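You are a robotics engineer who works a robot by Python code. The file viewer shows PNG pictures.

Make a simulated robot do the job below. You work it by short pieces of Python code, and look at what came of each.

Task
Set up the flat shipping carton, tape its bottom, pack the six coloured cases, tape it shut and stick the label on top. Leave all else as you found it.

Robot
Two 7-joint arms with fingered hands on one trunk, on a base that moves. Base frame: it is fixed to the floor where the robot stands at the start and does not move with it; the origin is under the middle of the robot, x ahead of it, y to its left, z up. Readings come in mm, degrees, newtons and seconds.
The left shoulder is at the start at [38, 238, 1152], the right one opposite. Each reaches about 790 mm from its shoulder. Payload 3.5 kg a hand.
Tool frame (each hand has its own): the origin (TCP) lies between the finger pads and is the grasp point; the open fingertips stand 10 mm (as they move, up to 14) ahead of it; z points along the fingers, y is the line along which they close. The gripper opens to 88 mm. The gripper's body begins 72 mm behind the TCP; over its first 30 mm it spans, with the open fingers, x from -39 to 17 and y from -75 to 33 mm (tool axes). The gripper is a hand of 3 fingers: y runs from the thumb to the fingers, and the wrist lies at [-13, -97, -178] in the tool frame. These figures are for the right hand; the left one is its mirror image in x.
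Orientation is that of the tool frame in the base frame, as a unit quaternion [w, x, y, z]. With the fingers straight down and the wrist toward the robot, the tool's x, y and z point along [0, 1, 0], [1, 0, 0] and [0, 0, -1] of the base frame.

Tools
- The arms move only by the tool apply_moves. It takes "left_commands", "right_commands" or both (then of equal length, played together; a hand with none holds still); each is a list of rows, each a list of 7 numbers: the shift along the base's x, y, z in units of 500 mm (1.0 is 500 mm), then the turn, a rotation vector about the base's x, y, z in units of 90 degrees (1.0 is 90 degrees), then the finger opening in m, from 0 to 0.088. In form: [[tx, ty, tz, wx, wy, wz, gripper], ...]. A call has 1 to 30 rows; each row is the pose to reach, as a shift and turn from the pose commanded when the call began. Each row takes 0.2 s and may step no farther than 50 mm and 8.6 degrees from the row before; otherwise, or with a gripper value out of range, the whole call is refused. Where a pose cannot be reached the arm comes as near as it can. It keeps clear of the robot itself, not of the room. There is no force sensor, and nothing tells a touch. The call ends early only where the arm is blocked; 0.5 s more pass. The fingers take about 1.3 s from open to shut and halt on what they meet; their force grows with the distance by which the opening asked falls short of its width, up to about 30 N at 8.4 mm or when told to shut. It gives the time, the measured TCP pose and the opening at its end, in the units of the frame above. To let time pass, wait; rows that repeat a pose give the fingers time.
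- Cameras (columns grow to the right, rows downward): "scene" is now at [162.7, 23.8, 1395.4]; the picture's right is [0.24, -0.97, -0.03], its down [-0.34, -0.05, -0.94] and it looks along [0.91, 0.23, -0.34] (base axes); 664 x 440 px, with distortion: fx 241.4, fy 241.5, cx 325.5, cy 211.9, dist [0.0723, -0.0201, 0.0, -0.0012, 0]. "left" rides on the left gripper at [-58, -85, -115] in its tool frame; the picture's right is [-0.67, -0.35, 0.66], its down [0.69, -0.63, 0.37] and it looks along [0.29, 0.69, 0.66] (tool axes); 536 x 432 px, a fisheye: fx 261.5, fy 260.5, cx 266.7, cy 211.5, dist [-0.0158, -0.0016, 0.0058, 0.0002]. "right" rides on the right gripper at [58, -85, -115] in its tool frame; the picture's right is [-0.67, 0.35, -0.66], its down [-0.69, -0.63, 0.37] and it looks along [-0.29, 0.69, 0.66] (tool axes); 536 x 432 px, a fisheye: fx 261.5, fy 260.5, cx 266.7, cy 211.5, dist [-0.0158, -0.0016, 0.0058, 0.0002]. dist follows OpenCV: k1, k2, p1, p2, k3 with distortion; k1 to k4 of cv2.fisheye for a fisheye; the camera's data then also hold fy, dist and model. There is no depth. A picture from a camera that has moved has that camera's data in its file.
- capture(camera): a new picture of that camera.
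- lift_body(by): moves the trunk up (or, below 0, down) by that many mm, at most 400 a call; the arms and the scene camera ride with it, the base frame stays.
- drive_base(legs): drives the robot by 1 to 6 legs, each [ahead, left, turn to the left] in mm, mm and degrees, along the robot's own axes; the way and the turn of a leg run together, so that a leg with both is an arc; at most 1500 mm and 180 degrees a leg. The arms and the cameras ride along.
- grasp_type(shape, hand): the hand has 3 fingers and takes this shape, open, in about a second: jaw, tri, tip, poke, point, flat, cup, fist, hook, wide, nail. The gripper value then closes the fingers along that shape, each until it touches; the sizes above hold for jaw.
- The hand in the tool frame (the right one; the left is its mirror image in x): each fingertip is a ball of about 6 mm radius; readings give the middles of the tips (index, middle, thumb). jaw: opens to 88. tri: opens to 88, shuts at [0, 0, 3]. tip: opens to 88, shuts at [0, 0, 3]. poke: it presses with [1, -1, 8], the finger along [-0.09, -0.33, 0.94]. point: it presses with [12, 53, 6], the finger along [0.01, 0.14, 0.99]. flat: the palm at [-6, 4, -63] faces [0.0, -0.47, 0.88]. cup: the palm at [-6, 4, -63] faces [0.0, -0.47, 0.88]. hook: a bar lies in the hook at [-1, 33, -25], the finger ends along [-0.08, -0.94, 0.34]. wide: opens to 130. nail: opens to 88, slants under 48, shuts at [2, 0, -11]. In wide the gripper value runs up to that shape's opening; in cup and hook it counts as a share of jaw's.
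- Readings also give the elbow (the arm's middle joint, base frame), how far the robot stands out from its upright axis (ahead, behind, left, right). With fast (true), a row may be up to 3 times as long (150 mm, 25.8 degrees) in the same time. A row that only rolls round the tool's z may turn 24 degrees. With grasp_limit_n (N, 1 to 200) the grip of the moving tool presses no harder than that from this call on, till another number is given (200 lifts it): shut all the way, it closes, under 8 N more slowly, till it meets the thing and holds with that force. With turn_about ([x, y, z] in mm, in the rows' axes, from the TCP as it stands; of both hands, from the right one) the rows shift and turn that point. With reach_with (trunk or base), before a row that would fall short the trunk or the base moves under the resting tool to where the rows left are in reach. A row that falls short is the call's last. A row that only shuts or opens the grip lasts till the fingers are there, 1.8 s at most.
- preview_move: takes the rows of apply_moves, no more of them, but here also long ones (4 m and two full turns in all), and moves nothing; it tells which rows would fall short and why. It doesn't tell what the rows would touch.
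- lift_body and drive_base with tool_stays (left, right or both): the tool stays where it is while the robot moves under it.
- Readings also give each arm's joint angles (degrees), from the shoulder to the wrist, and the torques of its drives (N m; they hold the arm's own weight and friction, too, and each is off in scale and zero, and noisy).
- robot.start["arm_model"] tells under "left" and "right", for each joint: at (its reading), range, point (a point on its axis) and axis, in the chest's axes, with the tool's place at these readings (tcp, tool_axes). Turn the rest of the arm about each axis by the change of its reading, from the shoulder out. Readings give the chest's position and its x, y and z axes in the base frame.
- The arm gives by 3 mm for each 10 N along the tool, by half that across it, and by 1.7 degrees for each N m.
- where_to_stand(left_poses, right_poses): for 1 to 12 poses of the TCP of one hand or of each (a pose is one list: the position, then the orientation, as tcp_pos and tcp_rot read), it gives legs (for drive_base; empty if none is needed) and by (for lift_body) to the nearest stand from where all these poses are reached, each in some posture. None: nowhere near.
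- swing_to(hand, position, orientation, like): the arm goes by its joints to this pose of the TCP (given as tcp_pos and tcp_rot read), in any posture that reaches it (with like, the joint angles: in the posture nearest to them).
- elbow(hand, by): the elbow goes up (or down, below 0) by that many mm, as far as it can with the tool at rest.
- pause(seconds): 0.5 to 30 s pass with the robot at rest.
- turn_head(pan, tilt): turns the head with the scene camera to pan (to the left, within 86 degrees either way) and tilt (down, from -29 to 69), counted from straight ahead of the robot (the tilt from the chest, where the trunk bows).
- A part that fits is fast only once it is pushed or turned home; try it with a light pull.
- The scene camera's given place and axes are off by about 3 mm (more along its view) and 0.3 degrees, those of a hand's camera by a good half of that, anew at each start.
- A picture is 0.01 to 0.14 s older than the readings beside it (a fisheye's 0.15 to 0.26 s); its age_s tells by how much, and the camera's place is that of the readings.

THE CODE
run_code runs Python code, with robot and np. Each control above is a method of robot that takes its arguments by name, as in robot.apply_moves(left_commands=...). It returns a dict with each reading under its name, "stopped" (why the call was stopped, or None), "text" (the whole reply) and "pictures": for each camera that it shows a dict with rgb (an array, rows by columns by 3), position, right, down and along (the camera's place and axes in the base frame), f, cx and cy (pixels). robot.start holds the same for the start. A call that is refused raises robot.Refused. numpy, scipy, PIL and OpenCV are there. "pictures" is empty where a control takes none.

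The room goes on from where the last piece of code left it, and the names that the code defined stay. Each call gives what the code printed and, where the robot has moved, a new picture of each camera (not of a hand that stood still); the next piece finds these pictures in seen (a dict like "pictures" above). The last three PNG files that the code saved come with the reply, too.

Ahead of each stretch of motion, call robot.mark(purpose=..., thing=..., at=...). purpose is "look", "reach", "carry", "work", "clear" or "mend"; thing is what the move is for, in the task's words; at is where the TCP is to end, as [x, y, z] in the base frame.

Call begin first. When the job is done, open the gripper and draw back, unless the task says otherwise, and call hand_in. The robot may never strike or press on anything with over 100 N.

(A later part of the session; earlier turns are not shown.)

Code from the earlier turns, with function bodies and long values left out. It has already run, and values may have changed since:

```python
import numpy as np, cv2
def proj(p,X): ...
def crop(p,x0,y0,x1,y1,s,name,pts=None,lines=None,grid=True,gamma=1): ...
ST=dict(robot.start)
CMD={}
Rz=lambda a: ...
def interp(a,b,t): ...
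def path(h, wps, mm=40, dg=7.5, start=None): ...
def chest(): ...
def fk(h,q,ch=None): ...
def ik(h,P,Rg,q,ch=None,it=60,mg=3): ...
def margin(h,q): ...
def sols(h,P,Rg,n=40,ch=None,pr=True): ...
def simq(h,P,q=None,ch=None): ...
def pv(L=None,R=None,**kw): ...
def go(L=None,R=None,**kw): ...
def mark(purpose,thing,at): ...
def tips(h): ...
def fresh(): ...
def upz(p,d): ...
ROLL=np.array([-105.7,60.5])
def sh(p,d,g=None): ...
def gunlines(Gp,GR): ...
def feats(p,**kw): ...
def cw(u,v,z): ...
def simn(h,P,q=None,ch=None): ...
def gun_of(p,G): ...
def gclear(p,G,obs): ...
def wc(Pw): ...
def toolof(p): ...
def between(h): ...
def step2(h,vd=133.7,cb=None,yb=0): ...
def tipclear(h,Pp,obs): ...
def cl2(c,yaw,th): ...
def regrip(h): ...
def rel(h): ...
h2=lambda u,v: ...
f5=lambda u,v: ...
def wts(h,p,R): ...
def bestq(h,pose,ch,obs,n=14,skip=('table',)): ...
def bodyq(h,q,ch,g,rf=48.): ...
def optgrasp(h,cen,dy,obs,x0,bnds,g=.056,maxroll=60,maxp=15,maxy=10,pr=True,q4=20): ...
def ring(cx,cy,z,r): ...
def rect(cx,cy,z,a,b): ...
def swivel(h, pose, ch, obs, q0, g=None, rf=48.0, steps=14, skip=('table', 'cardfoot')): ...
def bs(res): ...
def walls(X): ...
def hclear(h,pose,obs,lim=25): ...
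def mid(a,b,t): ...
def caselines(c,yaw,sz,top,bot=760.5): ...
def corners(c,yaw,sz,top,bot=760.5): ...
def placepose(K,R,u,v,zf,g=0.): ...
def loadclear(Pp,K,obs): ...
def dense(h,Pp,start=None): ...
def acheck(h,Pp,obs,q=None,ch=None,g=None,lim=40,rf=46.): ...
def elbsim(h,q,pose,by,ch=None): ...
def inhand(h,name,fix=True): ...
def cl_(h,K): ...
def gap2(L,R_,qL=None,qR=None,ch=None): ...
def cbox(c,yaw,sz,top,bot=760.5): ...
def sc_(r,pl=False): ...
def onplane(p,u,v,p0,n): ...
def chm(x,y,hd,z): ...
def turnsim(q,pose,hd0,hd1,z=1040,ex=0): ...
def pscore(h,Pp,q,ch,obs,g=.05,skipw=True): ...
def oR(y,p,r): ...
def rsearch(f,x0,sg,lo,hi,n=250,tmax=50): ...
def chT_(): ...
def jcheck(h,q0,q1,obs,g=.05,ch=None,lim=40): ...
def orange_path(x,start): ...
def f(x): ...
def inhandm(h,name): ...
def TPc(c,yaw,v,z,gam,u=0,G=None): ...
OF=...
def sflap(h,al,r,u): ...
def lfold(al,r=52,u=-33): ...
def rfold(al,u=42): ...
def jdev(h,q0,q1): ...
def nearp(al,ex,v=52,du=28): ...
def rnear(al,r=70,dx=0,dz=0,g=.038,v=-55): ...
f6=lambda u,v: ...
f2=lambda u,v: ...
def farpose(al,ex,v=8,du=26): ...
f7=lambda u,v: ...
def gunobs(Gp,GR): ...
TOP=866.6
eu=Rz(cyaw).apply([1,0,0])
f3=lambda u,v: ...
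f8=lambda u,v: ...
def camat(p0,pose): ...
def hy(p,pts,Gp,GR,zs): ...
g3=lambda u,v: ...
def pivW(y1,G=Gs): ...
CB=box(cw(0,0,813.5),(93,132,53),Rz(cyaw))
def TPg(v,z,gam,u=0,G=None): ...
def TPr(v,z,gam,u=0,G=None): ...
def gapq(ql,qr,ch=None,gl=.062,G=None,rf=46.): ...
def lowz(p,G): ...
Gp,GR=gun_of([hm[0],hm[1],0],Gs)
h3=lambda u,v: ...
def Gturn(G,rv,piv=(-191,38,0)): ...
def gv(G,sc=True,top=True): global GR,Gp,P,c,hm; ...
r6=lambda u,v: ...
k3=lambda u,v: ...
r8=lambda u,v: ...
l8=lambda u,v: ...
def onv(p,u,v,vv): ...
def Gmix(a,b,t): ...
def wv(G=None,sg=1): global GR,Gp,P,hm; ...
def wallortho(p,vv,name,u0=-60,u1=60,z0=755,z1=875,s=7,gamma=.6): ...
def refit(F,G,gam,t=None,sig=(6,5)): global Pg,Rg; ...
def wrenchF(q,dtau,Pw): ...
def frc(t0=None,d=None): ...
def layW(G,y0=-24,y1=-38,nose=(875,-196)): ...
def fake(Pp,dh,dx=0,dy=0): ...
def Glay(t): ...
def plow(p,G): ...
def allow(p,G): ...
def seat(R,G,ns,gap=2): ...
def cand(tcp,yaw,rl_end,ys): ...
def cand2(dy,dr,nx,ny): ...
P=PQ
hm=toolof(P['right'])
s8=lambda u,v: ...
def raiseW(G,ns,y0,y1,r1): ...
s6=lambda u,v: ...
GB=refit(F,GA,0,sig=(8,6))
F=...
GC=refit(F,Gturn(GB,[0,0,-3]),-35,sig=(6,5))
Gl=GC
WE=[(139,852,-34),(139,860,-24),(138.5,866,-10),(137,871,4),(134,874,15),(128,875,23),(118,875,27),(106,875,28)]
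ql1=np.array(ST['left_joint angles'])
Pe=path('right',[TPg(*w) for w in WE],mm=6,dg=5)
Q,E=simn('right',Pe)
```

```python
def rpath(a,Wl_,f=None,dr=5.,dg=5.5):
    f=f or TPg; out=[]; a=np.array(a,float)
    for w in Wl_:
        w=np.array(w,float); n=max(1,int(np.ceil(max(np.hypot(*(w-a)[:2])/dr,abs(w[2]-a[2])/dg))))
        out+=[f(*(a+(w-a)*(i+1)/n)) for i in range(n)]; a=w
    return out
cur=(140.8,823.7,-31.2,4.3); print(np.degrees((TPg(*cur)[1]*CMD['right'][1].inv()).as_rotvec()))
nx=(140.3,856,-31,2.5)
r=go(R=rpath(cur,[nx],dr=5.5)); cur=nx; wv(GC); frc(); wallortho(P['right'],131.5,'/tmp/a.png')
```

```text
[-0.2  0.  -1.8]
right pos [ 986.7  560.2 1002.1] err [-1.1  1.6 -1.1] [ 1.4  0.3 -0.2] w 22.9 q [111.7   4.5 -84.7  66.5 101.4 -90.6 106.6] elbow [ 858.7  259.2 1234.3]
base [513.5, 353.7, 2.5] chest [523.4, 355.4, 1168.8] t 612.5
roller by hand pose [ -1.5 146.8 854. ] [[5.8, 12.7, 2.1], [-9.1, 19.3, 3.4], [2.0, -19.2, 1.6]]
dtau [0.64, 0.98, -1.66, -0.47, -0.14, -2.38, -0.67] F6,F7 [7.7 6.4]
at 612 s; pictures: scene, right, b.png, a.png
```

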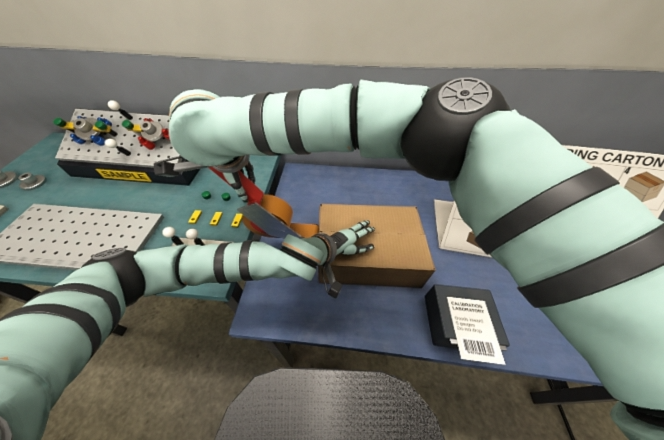

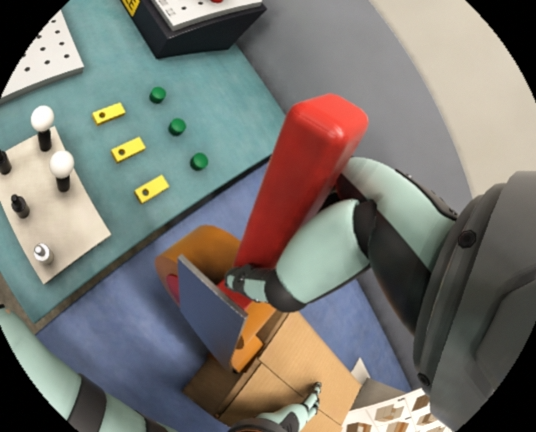

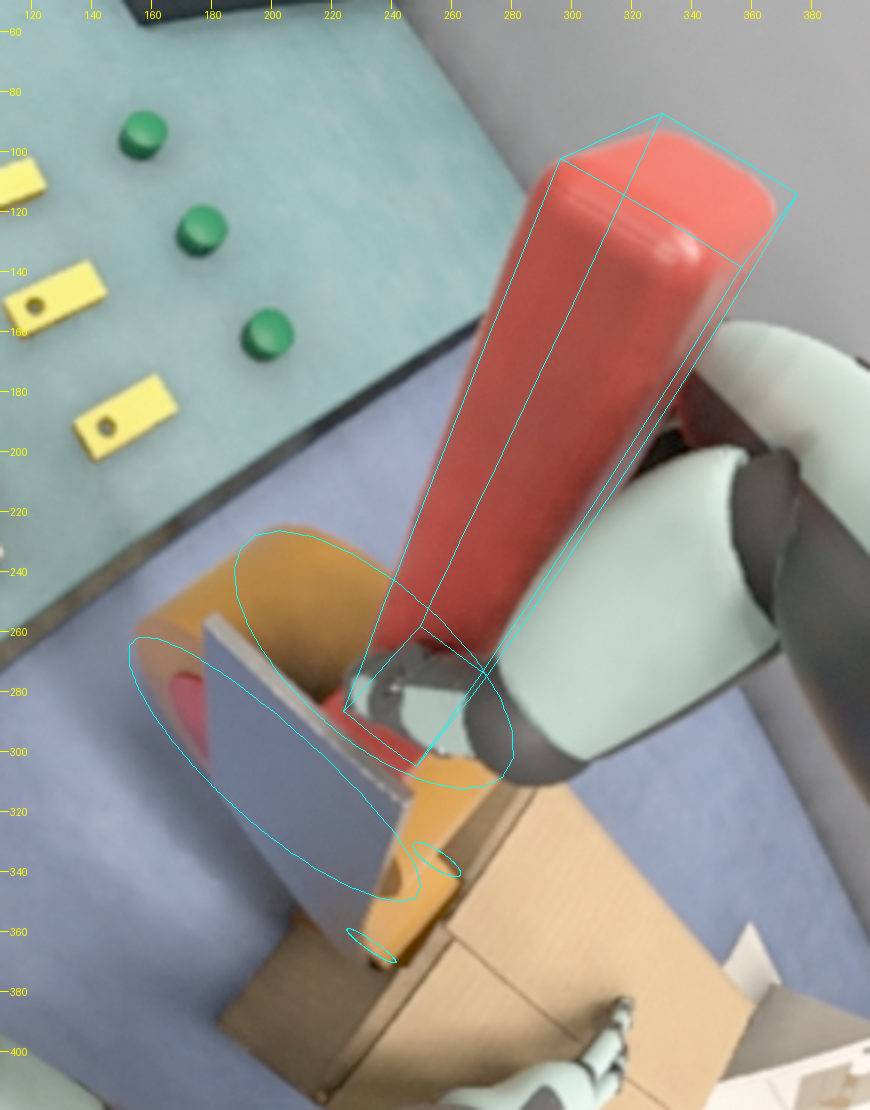

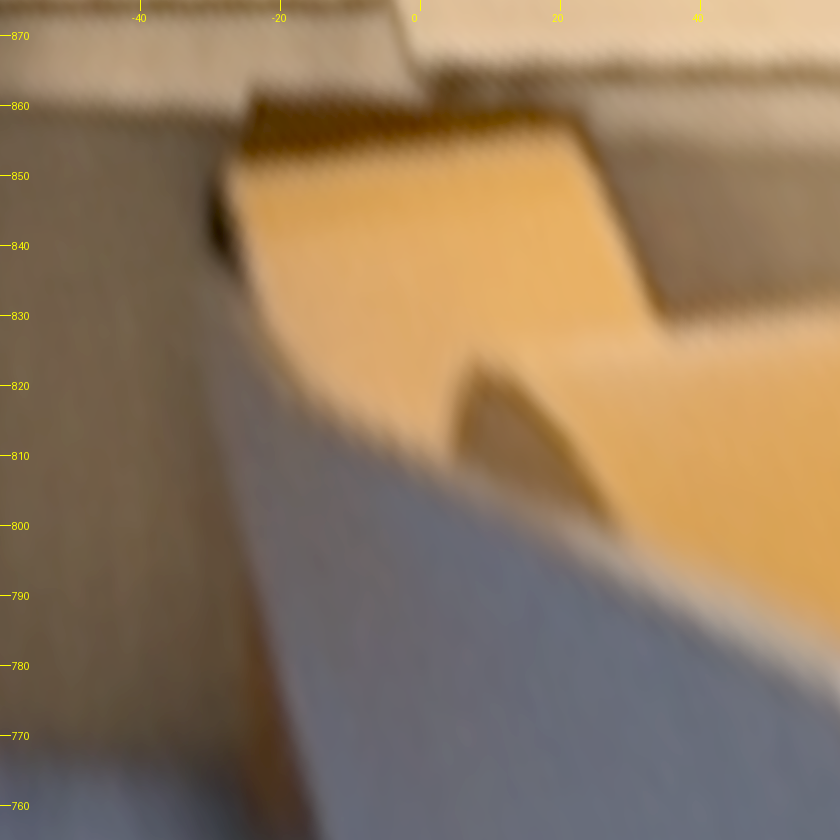

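```python
WE=[(140.5,862,-22,3),(139.5,867,-8,3),(136.5,871.5,6,3.5),(132.5,874.3,17,4),(127,875,25,4),(113,875,28,4)]
Pe=rpath(cur,WE); Q,E=simn('right',Pe); print(len(Pe),[gapq(ql1,q)[1][0] for q in Q])
mark('work','tape along the top seam',TPg(-122,876,46)[0])
r=go(R=Pe); cur=WE[-1]
def tview():
    global P,hm,Gp,GR
    P=fresh(); hm=toolof(P['right']); Gp,GR=gun_of([hm[0],hm[1],0],Gl); print('roller by hand pose',wc(Gp).round(1),ST['right_fingertips'],wc(tips('left')).round(1).tolist())
    crop(P['right'],110,50,400,432,3,'/tmp/a.png',gamma=.7,lines=gunlines(Gp,GR))
    c=proj(P['scene'],[cw(0,0,TOP)])[0].astype(int); crop(P['scene'],c[0]-90,c[1]-90,c[0]+80,c[1]+60,6,'/tmp/b.png',gamma=.8)
    crop(P['left'],90,20,420,432,2,'/tmp/c.png',gamma=.7)
tview()
```

```text
15 [50, 46, 43, 40, 37, 34, 31, 29, 27, 25, 21, 17, 14, 11, 7]
right pos [ 992.5  335.3 1073.2] err [-1.8 -2.6  3.5] [ 0.2 -0.1 -0. ] w 22.8 q [ 72.   68.5 -62.5 122.3  66.5 -31.  102.8] elbow [ 803.1  -95.6 1166.4]
base [513.4, 353.7, 2.5] chest [521.9, 354.6, 1168.1] t 616.0
roller by hand pose [  4.1 111.5 880.5] [[4.1, 12.9, 2.5], [-10.7, 19.9, 3.3], [-1.4, -18.4, 0.7]] [[4.8, -3.8, 870.7], [27.5, 7.2, 867.3], [-47.1, 2.9, 873.5]]
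at 616 s; pictures: scene, right, a.png, b.png, c.png
```

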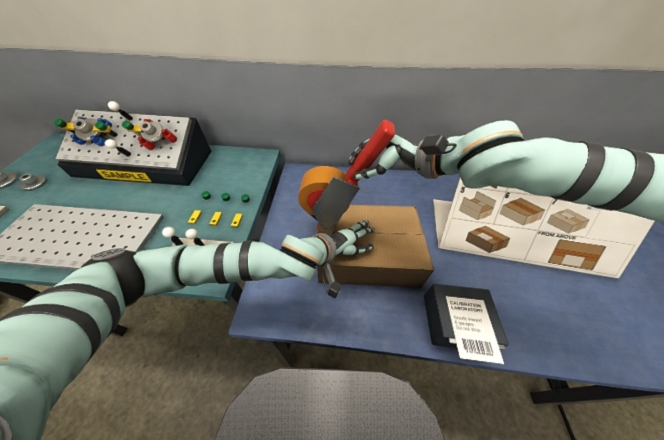

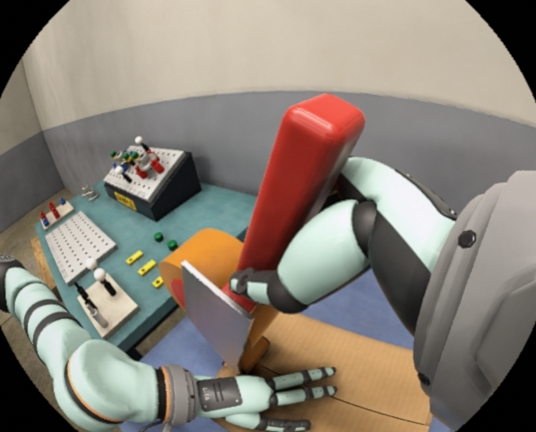

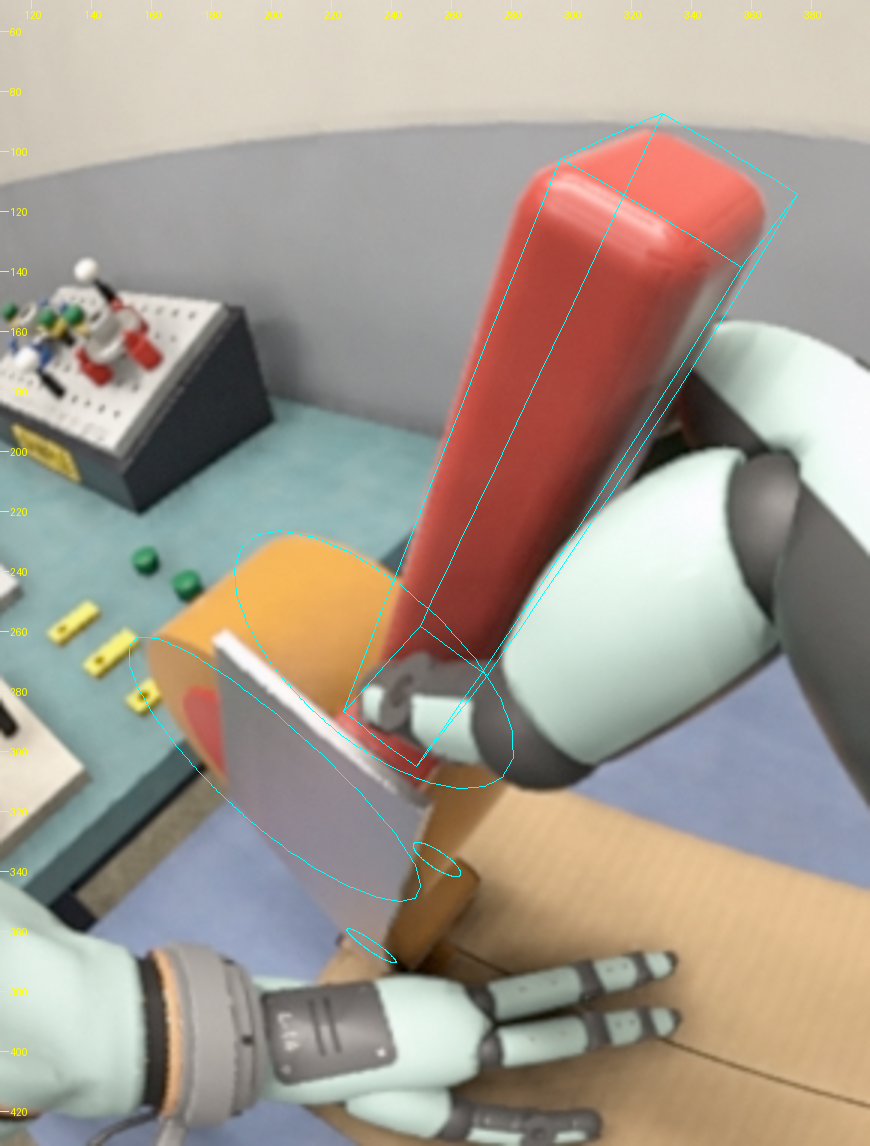

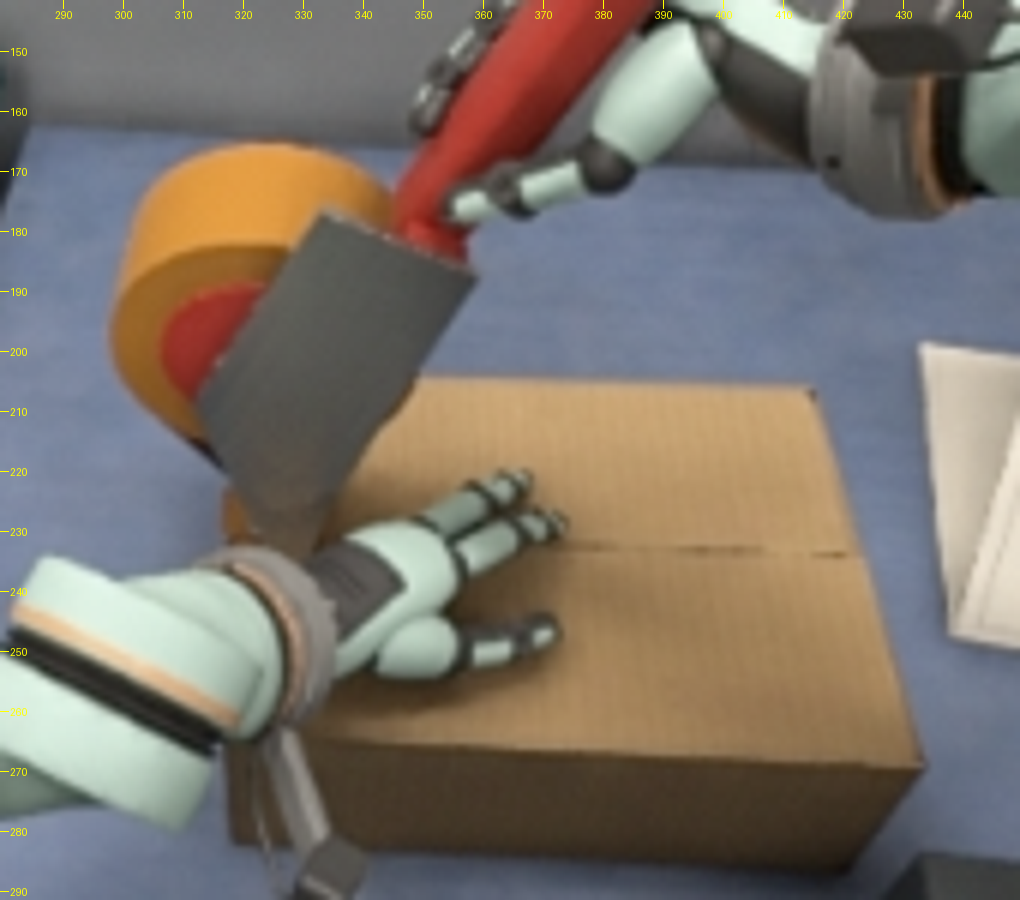

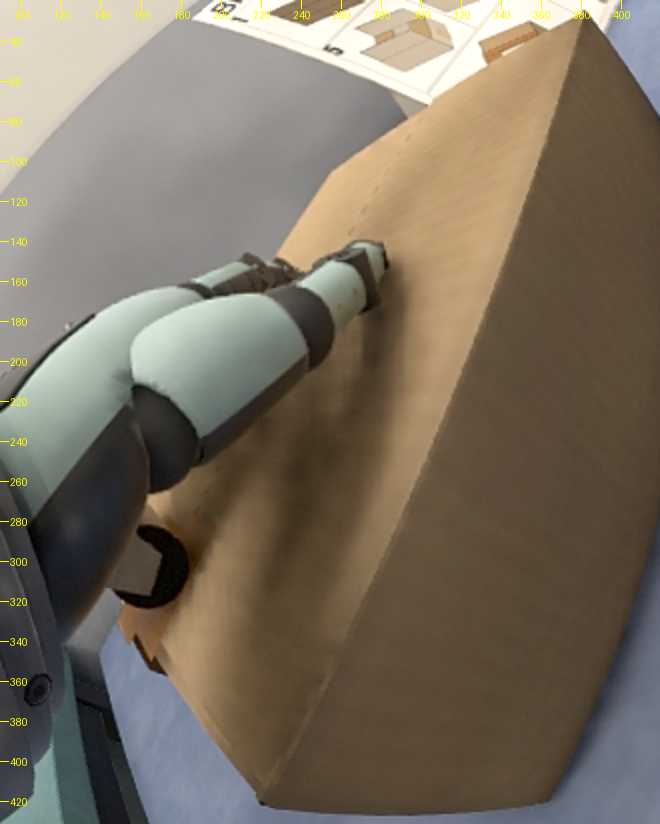

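```python
L0=CMD['left']; Lb=sh(L0,eu*-68+[0,0,2.5])
qlb,e=ik('left',Lb[0],Lb[1],ST['left_joint angles'])
WT=[(60,875.5,31,3),(0,875.5,34,3),(-40,876,37,3)]
Pt=rpath(cur,WT,dr=10); Q,E=simq('right',Pt); print([gapq(qlb,q)[1][0] for q in Q],Q[-1].round(),E.max())
WT2=[(-85,876.5,42,3),(-120,877,46,3)]; Pt2=rpath(WT[-1],WT2,dr=10); print(pv(R=Pt+Pt2)[:100]); Q2=acheck('right',Pt+Pt2,OF,lim=90)
mark('work','carton flaps',Lb[0])
r=go(L=path('left',[upz(L0,16)+[9],upz(Lb,13)+[25],Lb+[6]])); print(wc(tips('left')).round(1))
mark('work','tape along the top seam',Pt2[-1][0])
r=go(R=Pt); cur=WT[-1]; tview()
```

```text
[56, 54, 51, 49, 45, 41, 38, 37, 37, 39, 42, 47, 52, 57, 63, 67, 72] [ 32.  84. -29. 111. 151. -31.  12.] 0.0018620557590577418
every row is in reach
right fingertips at the last pose, as now bent (base frame): [[1011.0, 52.0, 1
right n 26 err 0.002 margin 3 qend [ 13.  70.  -2.  92. 161. -62.  13.] elb [ 644. -160. 1062.] {}
left pos [885.3 330.7 832.7] err [-1.6  1.2  1.3] [-0.3 -0.4  0. ] w 47.3 q [ 46.2  33.  -73.  122.6  24.1 -75.5  80.2] elbow [760.2 715.7 970.1]
base [513.4, 353.7, 2.5] chest [522.0, 354.5, 1168.3] t 618.1
[[ -64.3   -3.   870.1]
 [ -40.7    8.2  869.6]
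 [-117.2    3.   869.9]]
right pos [ 995.8  151.1 1061. ] err [-1.6 -4.1  1.2] [ 0.5 -0.1  0.1] w 22.8 q [ 27.5  82.7 -24.4 111.5 148.6 -32.9  14.9] elbow [ 674.6 -167.4 1137. ]
base [513.5, 353.6, 2.5] chest [521.5, 352.1, 1169.6] t 622.0
roller by hand pose [  2.9 -43.4 878.8] [[4.1, 12.9, 2.5], [-10.7, 19.9, 3.3], [-0.1, -19.3, 0.3]] [[-63.7, -3.0, 869.0], [-41.9, 9.2, 866.9], [-117.1, 3.0, 869.8]]
at 622 s; pictures: scene, right, left, a.png, b.png, c.png
```

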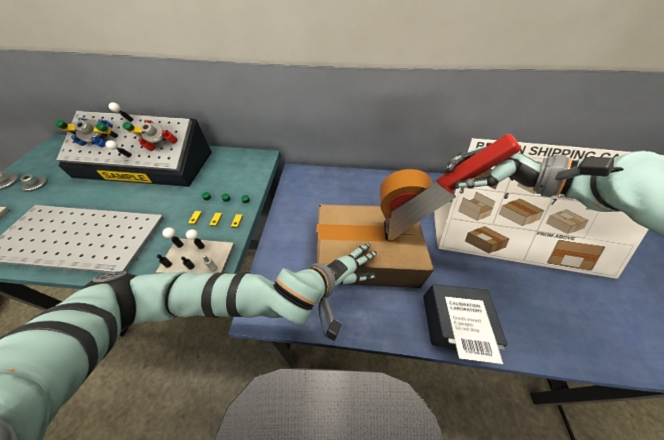

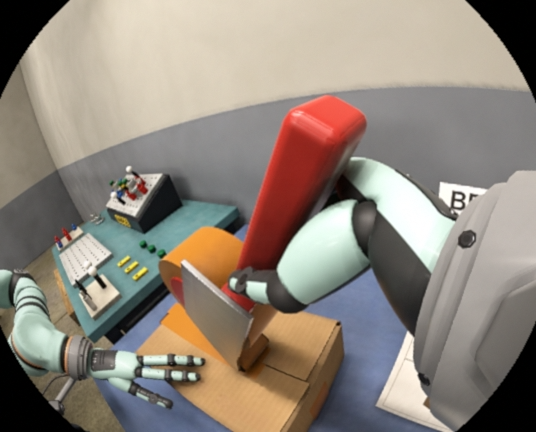

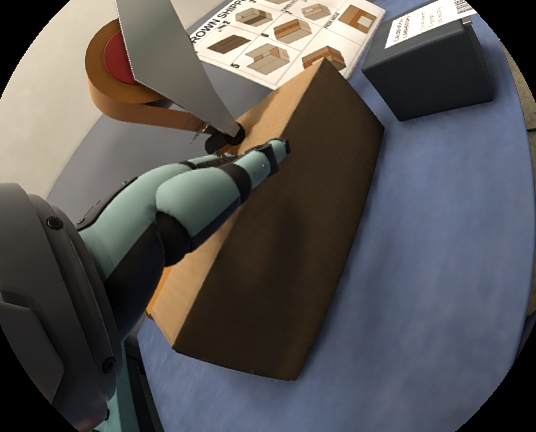

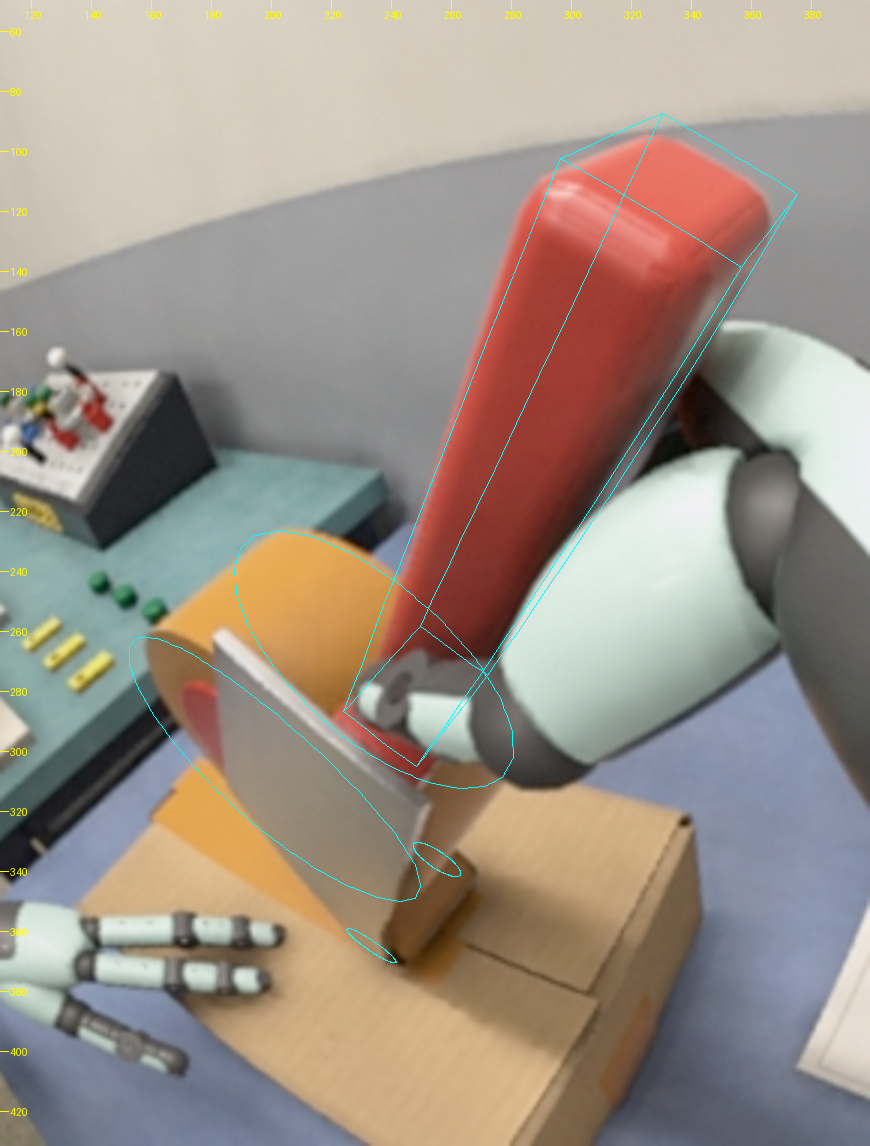

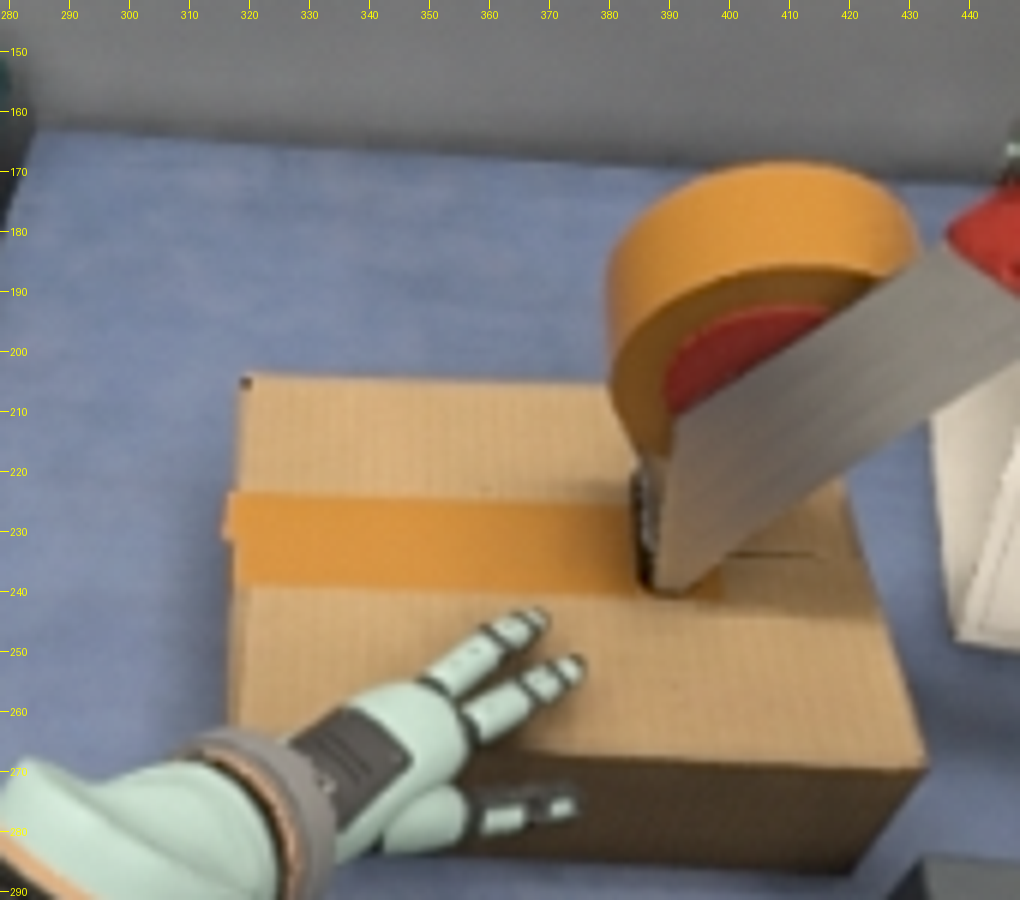

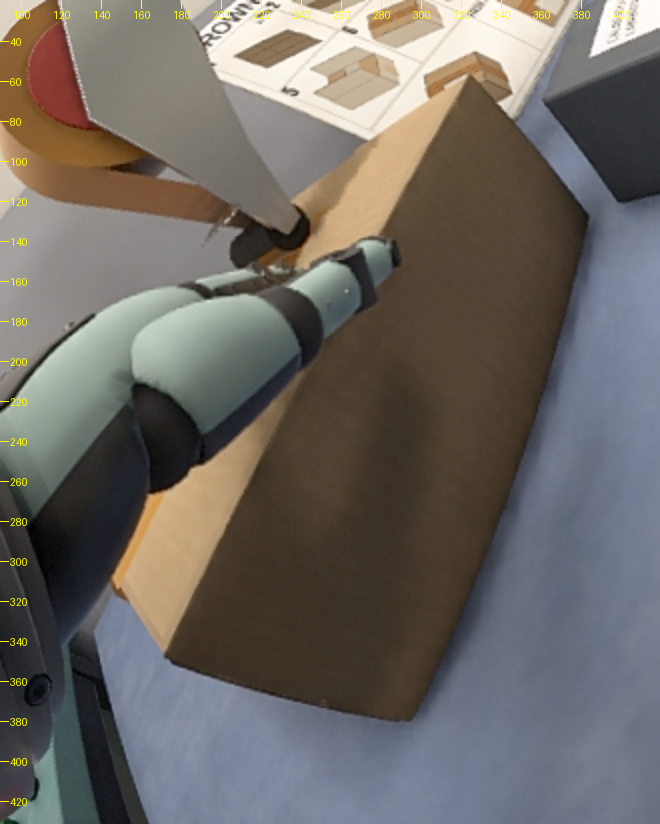

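```python
WT2=[(-80,875.7,35,3),(-112,875.5,31,3),(-123,875.5,29,3)]; Pt2=rpath(cur,WT2,dr=9); print(pv(R=Pt2)[:100])
r=go(R=Pt2); cur=WT2[-1]; tview()
```

```text
every row is in reach
right fingertips at the last pose, as now bent (base frame): [[1009.0, 104.0, 
right pos [ 997.9   96.  1070.9] err [-0.8 -2.6  1.7] [ 0.4  0.2 -0.1] w 22.8 q [ 21.1  84.8 -12.  106.3 146.3 -47.6  22.2] elbow [ 658.4 -176.1 1142.4]
base [513.5, 353.7, 2.5] chest [521.9, 352.4, 1169.1] t 624.7
roller by hand pose [   0.6 -125.8  879.1] [[4.1, 12.9, 2.5], [-10.7, 19.9, 3.3], [-0.1, -19.3, 0.3]] [[-64.3, -1.9, 869.3], [-41.8, 9.4, 867.2], [-117.0, 3.2, 870.0]]
at 625 s; pictures: scene, right, left, a.png, b.png, c.png
```

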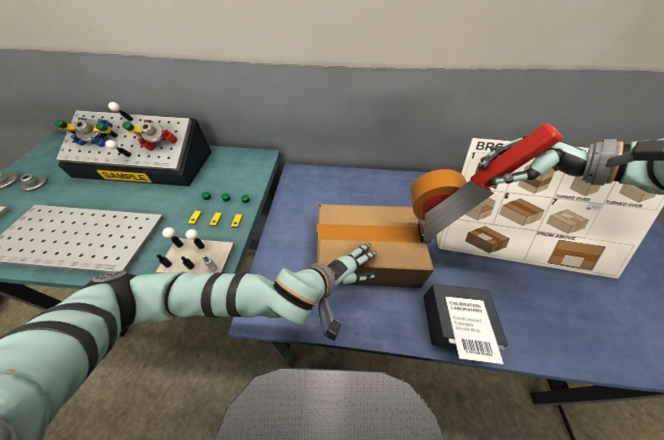

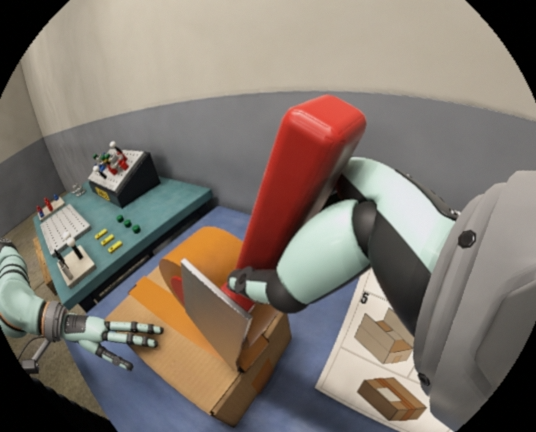

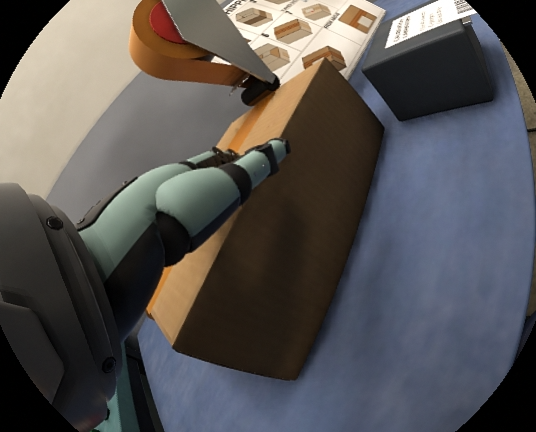

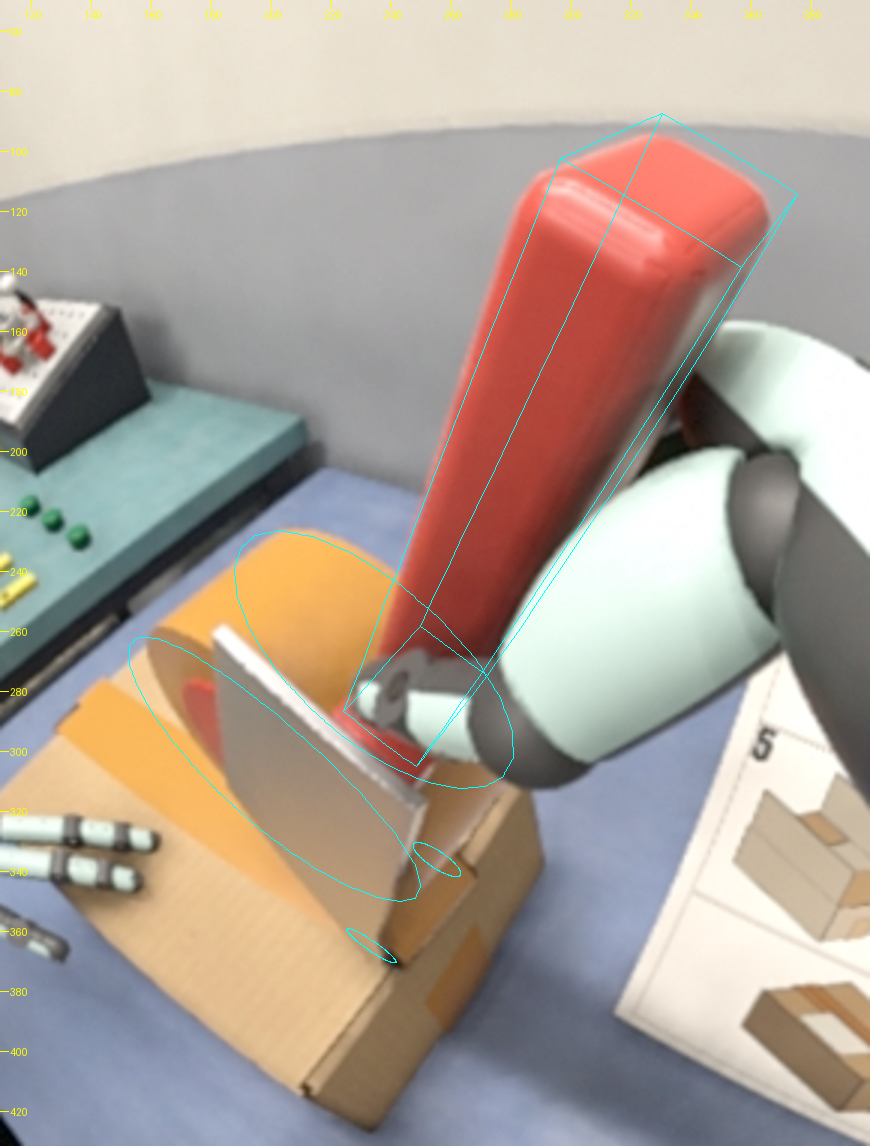

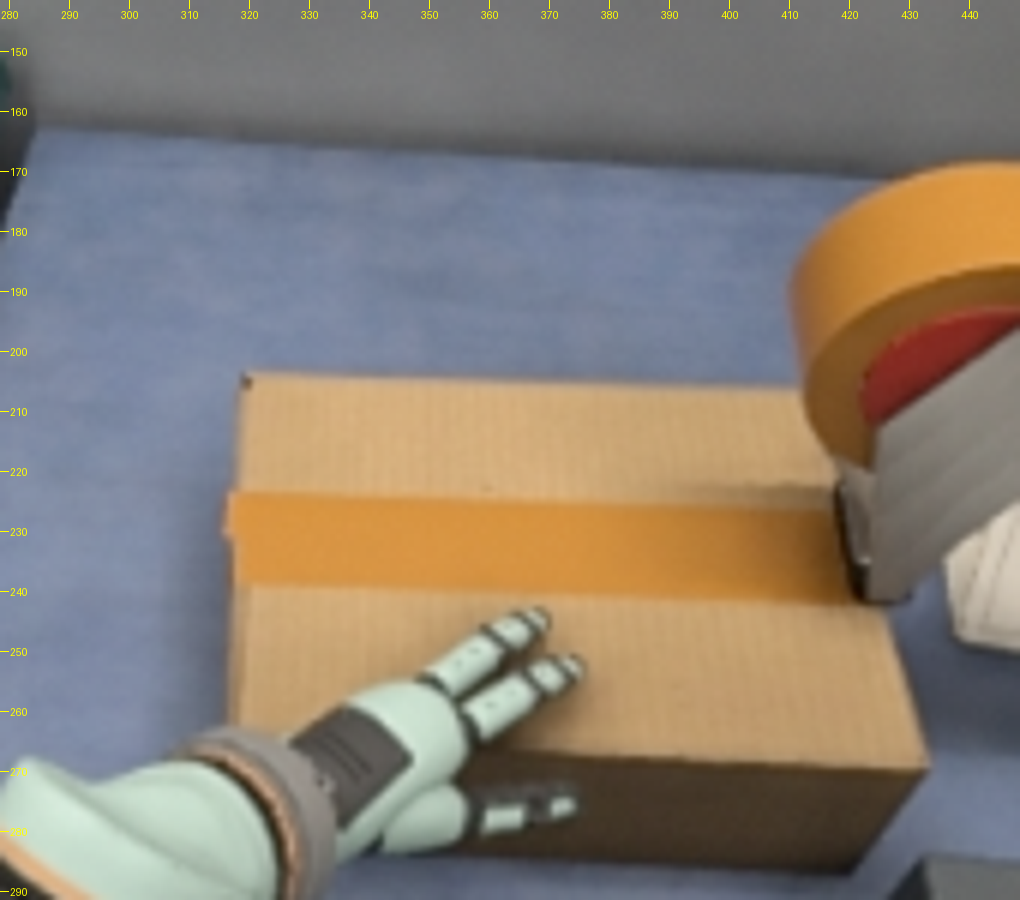

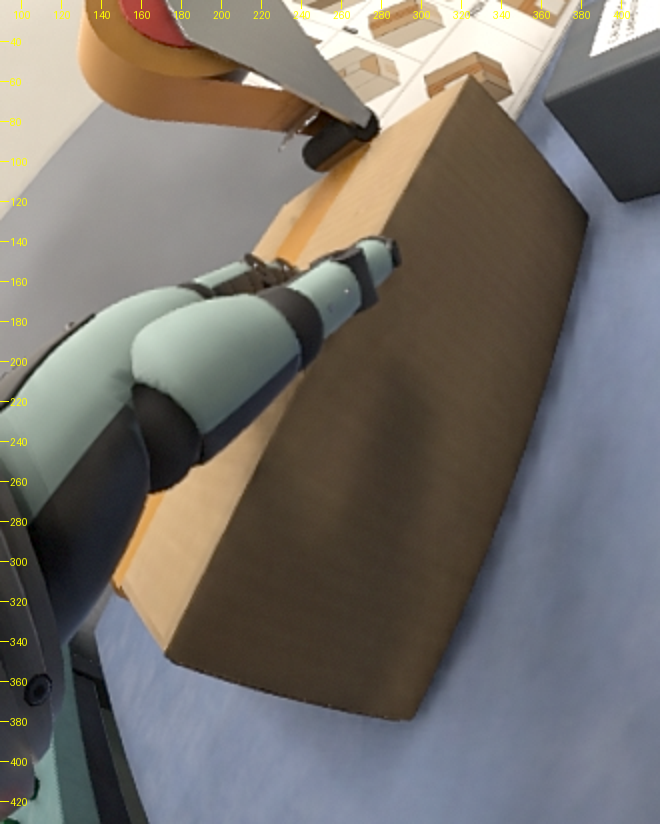

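```python
Gl=GB
up_=rpath(cur,[(-119,877,18,3),(-116,886,7,3),(-116,912,-4,3)],f=lambda v,z,g,u:TPg(v,z,g,u,GC),dr=9,dg=6)
def spinP(sg,n=24,z1=935):
    out=[]; a=up_[-1]; b=TPr(165,z1,-8,0,GB); Ra=a[1]
    for i in range(n):
        t=(i+1)/n; Rt=Rz(sg*180*t)*interp(a,[b[0],Rz(180)*b[1],0],t)[1]
        out.append([a[0]+(b[0]-a[0])*t,Rt,0.])
    return out
dn=rpath((165,935,-8,0),[(178,880,-22,0),(172,835,-33,0),(158,812,-35,0),(130,812,-35,0),(130,862,-35,0)],f=TPr,dr=25,dg=5.5)
OBS={**OF,'carton':CB}
print([min(gclear(p,GB,{'card':OF['card']})['card'] for p in dn)],[ (gun_of(p,GB)[1].apply([*ROLL,0])+gun_of(p,GB)[0]).round() for p in dn[-8::3]])
b=ST['robot x, y, heading']
for sg in(1,-1):
    Pp=up_+spinP(sg)+dn
    print(sg,len(Pp),pv(R=Pp)[:200].split('\n')[0]); Q,E=simq('right',Pp); print(np.c_[Q.round(),E.round(2)][::4])
```

```text
[0] [array([1000.,    2.,  923.]), array([1000.,   12.,  864.]), array([999.,  40., 889.])]
1 42 right hand would fall short: row 12, 13, 14, 15, 16, 17, 18, 19, 20, 21, 22, 23, 24, 25, 26, 27, 28, 29, 30 (row 12: joint 5 at its end (1 is at the shoulder); short by 6.0 mm and 6.0 degrees; another
[[  32.    88.   -22.   110.   136.   -44.    31.     0. ]
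 [  66.    82.   -44.   119.   107.   -62.    72.     0. ]
 [  73.    76.   -45.   112.   120.   -74.    56.     0. ]
 [  72.    70.   -42.    94.   147.   -94.    21.     0. ]
 [  69.    57.   -29.    75.   161.  -129.    13.     0.2]
 [  69.    64.   -39.    66.   161.  -132.   -18.     0.6]
 [  96.    79.   -79.    84.   161.  -130.   -51.     0.7]
 [ 133.    75.  -119.    85.   161.  -140.   -82.     0.7]
 [ 123.    72.  -119.    83.   161.  -135.  -109.     0.3]
 [  91.    71.   -95.    74.   160.  -130.  -126.     0. ]
 [  91.    70.   -92.    78.   161.  -131.  -120.     0. ]]
-1 42 right hand would fall short: row 13, 14, 15, 16, 17, 18, 19, 20, 21, 22, 23, 24, 25, 26, 27, 28, 29, 30 (row 13: joint 3, 7 at its end (1 is at the shoulder); short by 3.0 mm and 3.0 degrees; another 
[[  32.    88.   -22.   110.   136.   -44.    31.     0. ]
 [  66.    82.   -44.   119.   107.   -62.    72.     0. ]
 [  80.    79.   -52.   124.    99.   -80.   104.     0. ]
 [  90.    79.   -62.   130.    99.  -102.   147.     0. ]
 [ 157.    59.  -144.   125.   106.   -70.   169.     0. ]
 [ 152.    53.  -144.   104.   135.   -86.   169.     0.2]
 [ 140.    50.  -144.    79.   152.  -101.   169.     0.5]
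 [ 106.    26.  -142.     5.   161.  -161.   169.     0.9]
 [ 101.    41.  -111.     5.   161.  -161.   169.     0.9]
 [  89.    50.   -95.     5.   161.  -161.   169.     0.9]
 [  88.    43.   -99.     5.   161.  -161.   169.     0.9]]
at 625 s; pictures: scene
```

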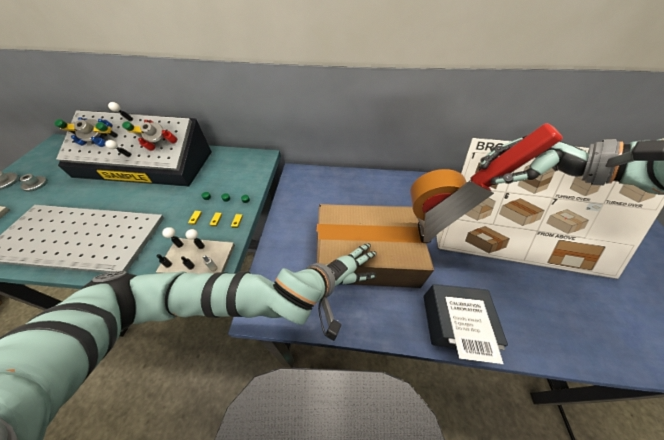

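```python
def famil(p,q0,ch=None):
    rr=swivel('right',p,ch or chest(),OF,q0,steps=8)
    return [a for a in (rr or []) if a[3]>=3]
for nm,p in(('hov',TPr(165,930,-25,4,GB)),('low',TPr(150,812,-35,4,GB)),('hi',TPr(130,864,-35,4,GB))):
    print(nm)
    S=sols('right',p[0],p[1],n=60,ch=chest(),pr=False)
    for q in sorted(S,key=lambda q:-margin('right',q))[:8]: print('   ',q.round(),round(margin('right',q)),fk('right',q)[2][3].round())
```

```text
hov
    [ 123.   67. -123.   77. -108.  139.  -42.] 24 [ 801.  -43. 1329.]
    [ 113.   -2.  107.   77.    1.  133. -116.] 21 [ 865.  237. 1238.]
    [ 117.   -1.  113.   77.  -88. -128.  161.] 11 [ 862.  236. 1255.]
    [ 111.   70. -103.   77. -131.  157.  -52.] 7 [ 804.  -64. 1295.]
    [ 100.   -4.   85.   77.   -7.  160. -145.] 4 [ 874.  226. 1179.]
    [ 132.   60. -144.   76.  -88.  125.  -40.] 3 [ 802.   -9. 1362.]
    [ 103.   -4.   90.   77.  -57. -151.  169.] 3 [ 872.  231. 1193.]
    [132.  12. 144.  76. -13. 109. -81.] 3 [ 841.  199. 1341.]
low
    [  85.   70.  -87.   76. -118.  132.  -38.] 32 [ 807.  -91. 1205.]
    [ 101.   68. -115.   76.  -95.  115.  -33.] 32 [ 816.  -69. 1252.]
    [ 101.    0.  115.   76.   22.  121. -109.] 23 [ 880.  207. 1177.]
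    [ 102.    1.  117.   76.  -79. -119.  153.] 19 [ 881.  206. 1183.]
    [  72.   68.  -65.   76. -142.  149.  -49.] 15 [ 802.  -97. 1165.]
    [ 114.   61. -140.   75.  -74.  101.  -35.] 7 [ 829.  -33. 1290.]
    [  96.   70. -106.   76.  159. -120. -132.] 5 [ 813.  -79. 1237.]
    [  73.   69.  -68.   76.  160. -147. -108.] 4 [ 802.  -97. 1170.]
hi
    [ 109.   69. -117.   78.  -96.  121.  -34.] 30 [ 811.  -64. 1281.]
    [  97.   71.  -96.   78. -112.  134.  -37.] 30 [ 807.  -81. 1247.]
    [ 116.    4.  129.   78.  -94. -115.  156.] 16 [ 871.  213. 1251.]
    [  80.   70.  -70.   78. -141.  157.  -51.] 7 [ 806.  -93. 1198.]
    [122.  11. 143.  77.   3. 105. -87.] 4 [ 866.  192. 1289.]
    [  92.   -5.   88.   78.    4.  161. -147.] 3 [ 873.  216. 1133.]
    [  95.   -5.   93.   78.  -45. -151.  169.] 3 [ 874.  220. 1148.]
    [ 123.   60. -144.   77.  -72.  107.  -36.] 3 [ 820.  -21. 1324.]
at 625 s; pictures: none, as the robot has not moved
```

```python
import inspect, linecache, re
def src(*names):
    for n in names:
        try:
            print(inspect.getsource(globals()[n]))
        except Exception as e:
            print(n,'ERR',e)
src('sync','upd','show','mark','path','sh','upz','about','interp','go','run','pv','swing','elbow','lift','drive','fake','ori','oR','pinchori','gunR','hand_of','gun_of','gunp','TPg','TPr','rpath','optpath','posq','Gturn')
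```

```text
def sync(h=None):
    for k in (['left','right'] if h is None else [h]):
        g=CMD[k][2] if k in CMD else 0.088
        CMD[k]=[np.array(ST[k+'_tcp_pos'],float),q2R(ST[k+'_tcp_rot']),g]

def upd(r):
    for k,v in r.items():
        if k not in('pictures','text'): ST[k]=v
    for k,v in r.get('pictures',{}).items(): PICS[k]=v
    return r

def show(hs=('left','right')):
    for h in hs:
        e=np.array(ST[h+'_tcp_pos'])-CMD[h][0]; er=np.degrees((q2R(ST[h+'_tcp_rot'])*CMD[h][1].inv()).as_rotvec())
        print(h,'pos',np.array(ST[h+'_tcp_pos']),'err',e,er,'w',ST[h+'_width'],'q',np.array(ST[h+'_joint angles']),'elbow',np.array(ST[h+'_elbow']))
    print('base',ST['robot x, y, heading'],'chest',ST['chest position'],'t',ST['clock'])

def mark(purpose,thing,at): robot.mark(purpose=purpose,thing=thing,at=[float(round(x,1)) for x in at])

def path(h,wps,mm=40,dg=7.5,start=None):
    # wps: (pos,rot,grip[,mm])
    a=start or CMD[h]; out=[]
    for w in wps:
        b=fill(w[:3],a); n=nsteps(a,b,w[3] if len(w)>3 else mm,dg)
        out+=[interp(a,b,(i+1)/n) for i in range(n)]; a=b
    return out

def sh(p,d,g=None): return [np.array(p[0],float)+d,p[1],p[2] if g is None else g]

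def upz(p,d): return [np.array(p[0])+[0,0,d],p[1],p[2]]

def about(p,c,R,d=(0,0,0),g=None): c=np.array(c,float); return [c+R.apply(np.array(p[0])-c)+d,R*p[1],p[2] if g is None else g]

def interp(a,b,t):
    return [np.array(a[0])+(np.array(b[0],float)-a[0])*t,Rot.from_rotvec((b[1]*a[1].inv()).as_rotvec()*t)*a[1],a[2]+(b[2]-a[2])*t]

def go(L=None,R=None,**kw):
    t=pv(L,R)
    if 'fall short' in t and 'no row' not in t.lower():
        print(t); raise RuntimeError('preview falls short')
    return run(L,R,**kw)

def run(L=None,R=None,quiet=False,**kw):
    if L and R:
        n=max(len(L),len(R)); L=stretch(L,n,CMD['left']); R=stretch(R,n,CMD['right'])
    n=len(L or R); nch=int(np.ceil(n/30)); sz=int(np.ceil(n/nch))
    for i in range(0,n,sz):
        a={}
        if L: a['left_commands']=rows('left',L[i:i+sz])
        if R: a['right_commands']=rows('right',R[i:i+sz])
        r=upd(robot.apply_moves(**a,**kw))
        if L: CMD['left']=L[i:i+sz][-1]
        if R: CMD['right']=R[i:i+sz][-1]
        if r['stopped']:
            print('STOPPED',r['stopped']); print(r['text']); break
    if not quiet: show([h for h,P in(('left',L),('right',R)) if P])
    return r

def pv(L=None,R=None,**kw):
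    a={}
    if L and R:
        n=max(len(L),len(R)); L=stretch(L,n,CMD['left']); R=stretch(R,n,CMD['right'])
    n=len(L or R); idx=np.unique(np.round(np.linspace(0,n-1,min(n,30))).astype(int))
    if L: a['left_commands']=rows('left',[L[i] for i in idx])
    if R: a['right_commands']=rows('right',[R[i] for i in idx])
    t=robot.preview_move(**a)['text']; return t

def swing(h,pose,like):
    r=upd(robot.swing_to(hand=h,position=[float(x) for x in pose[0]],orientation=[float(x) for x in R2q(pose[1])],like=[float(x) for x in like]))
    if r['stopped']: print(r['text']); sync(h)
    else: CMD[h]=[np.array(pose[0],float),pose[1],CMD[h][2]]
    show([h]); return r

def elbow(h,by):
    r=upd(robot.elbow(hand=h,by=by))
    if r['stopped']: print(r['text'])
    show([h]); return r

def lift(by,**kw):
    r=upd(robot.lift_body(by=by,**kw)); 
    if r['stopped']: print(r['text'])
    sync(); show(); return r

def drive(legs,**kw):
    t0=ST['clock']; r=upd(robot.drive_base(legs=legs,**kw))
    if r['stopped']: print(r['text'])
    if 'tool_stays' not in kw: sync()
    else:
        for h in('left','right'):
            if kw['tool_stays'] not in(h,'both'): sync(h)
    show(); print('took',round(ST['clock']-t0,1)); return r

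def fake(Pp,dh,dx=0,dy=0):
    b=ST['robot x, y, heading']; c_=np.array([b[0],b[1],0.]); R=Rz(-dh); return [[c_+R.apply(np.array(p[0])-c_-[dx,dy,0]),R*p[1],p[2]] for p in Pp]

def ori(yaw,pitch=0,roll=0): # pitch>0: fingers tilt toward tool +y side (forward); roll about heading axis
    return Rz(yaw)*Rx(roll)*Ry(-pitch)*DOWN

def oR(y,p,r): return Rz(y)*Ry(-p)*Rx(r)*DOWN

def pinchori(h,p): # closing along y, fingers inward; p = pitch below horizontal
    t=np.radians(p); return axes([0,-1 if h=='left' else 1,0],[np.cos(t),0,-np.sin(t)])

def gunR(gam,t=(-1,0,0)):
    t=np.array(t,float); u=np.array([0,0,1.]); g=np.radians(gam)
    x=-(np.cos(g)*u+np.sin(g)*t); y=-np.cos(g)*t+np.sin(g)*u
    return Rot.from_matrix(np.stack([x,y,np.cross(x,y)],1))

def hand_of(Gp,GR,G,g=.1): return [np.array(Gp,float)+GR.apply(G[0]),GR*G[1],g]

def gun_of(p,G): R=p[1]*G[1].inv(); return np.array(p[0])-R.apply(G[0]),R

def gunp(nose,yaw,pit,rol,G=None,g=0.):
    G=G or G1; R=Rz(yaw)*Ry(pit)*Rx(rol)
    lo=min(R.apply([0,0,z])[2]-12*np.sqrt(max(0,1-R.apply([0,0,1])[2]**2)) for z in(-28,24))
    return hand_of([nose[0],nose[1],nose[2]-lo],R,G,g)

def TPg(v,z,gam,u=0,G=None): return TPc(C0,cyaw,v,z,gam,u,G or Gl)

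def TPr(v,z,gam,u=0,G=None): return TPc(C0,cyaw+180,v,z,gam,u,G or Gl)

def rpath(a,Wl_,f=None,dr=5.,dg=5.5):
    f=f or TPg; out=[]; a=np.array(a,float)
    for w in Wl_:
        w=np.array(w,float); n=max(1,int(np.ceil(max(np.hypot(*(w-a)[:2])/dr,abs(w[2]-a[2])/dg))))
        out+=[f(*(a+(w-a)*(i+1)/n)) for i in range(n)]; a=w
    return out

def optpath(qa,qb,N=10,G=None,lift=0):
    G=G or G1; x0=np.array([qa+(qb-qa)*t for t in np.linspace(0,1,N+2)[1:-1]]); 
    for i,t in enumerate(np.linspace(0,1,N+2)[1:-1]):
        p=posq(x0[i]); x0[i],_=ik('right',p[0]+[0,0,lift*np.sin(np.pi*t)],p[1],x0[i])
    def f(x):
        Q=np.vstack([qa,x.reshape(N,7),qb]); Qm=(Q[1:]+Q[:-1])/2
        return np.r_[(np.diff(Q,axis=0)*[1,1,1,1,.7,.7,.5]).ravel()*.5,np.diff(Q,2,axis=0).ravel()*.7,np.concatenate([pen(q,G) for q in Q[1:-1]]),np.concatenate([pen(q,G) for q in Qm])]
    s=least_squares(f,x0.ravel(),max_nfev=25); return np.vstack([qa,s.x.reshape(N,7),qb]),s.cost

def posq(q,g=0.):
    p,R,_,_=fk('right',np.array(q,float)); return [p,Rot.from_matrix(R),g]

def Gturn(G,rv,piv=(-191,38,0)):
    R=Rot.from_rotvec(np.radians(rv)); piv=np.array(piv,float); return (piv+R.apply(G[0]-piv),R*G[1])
at 625 s; pictures: none, as the robot has not moved
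```

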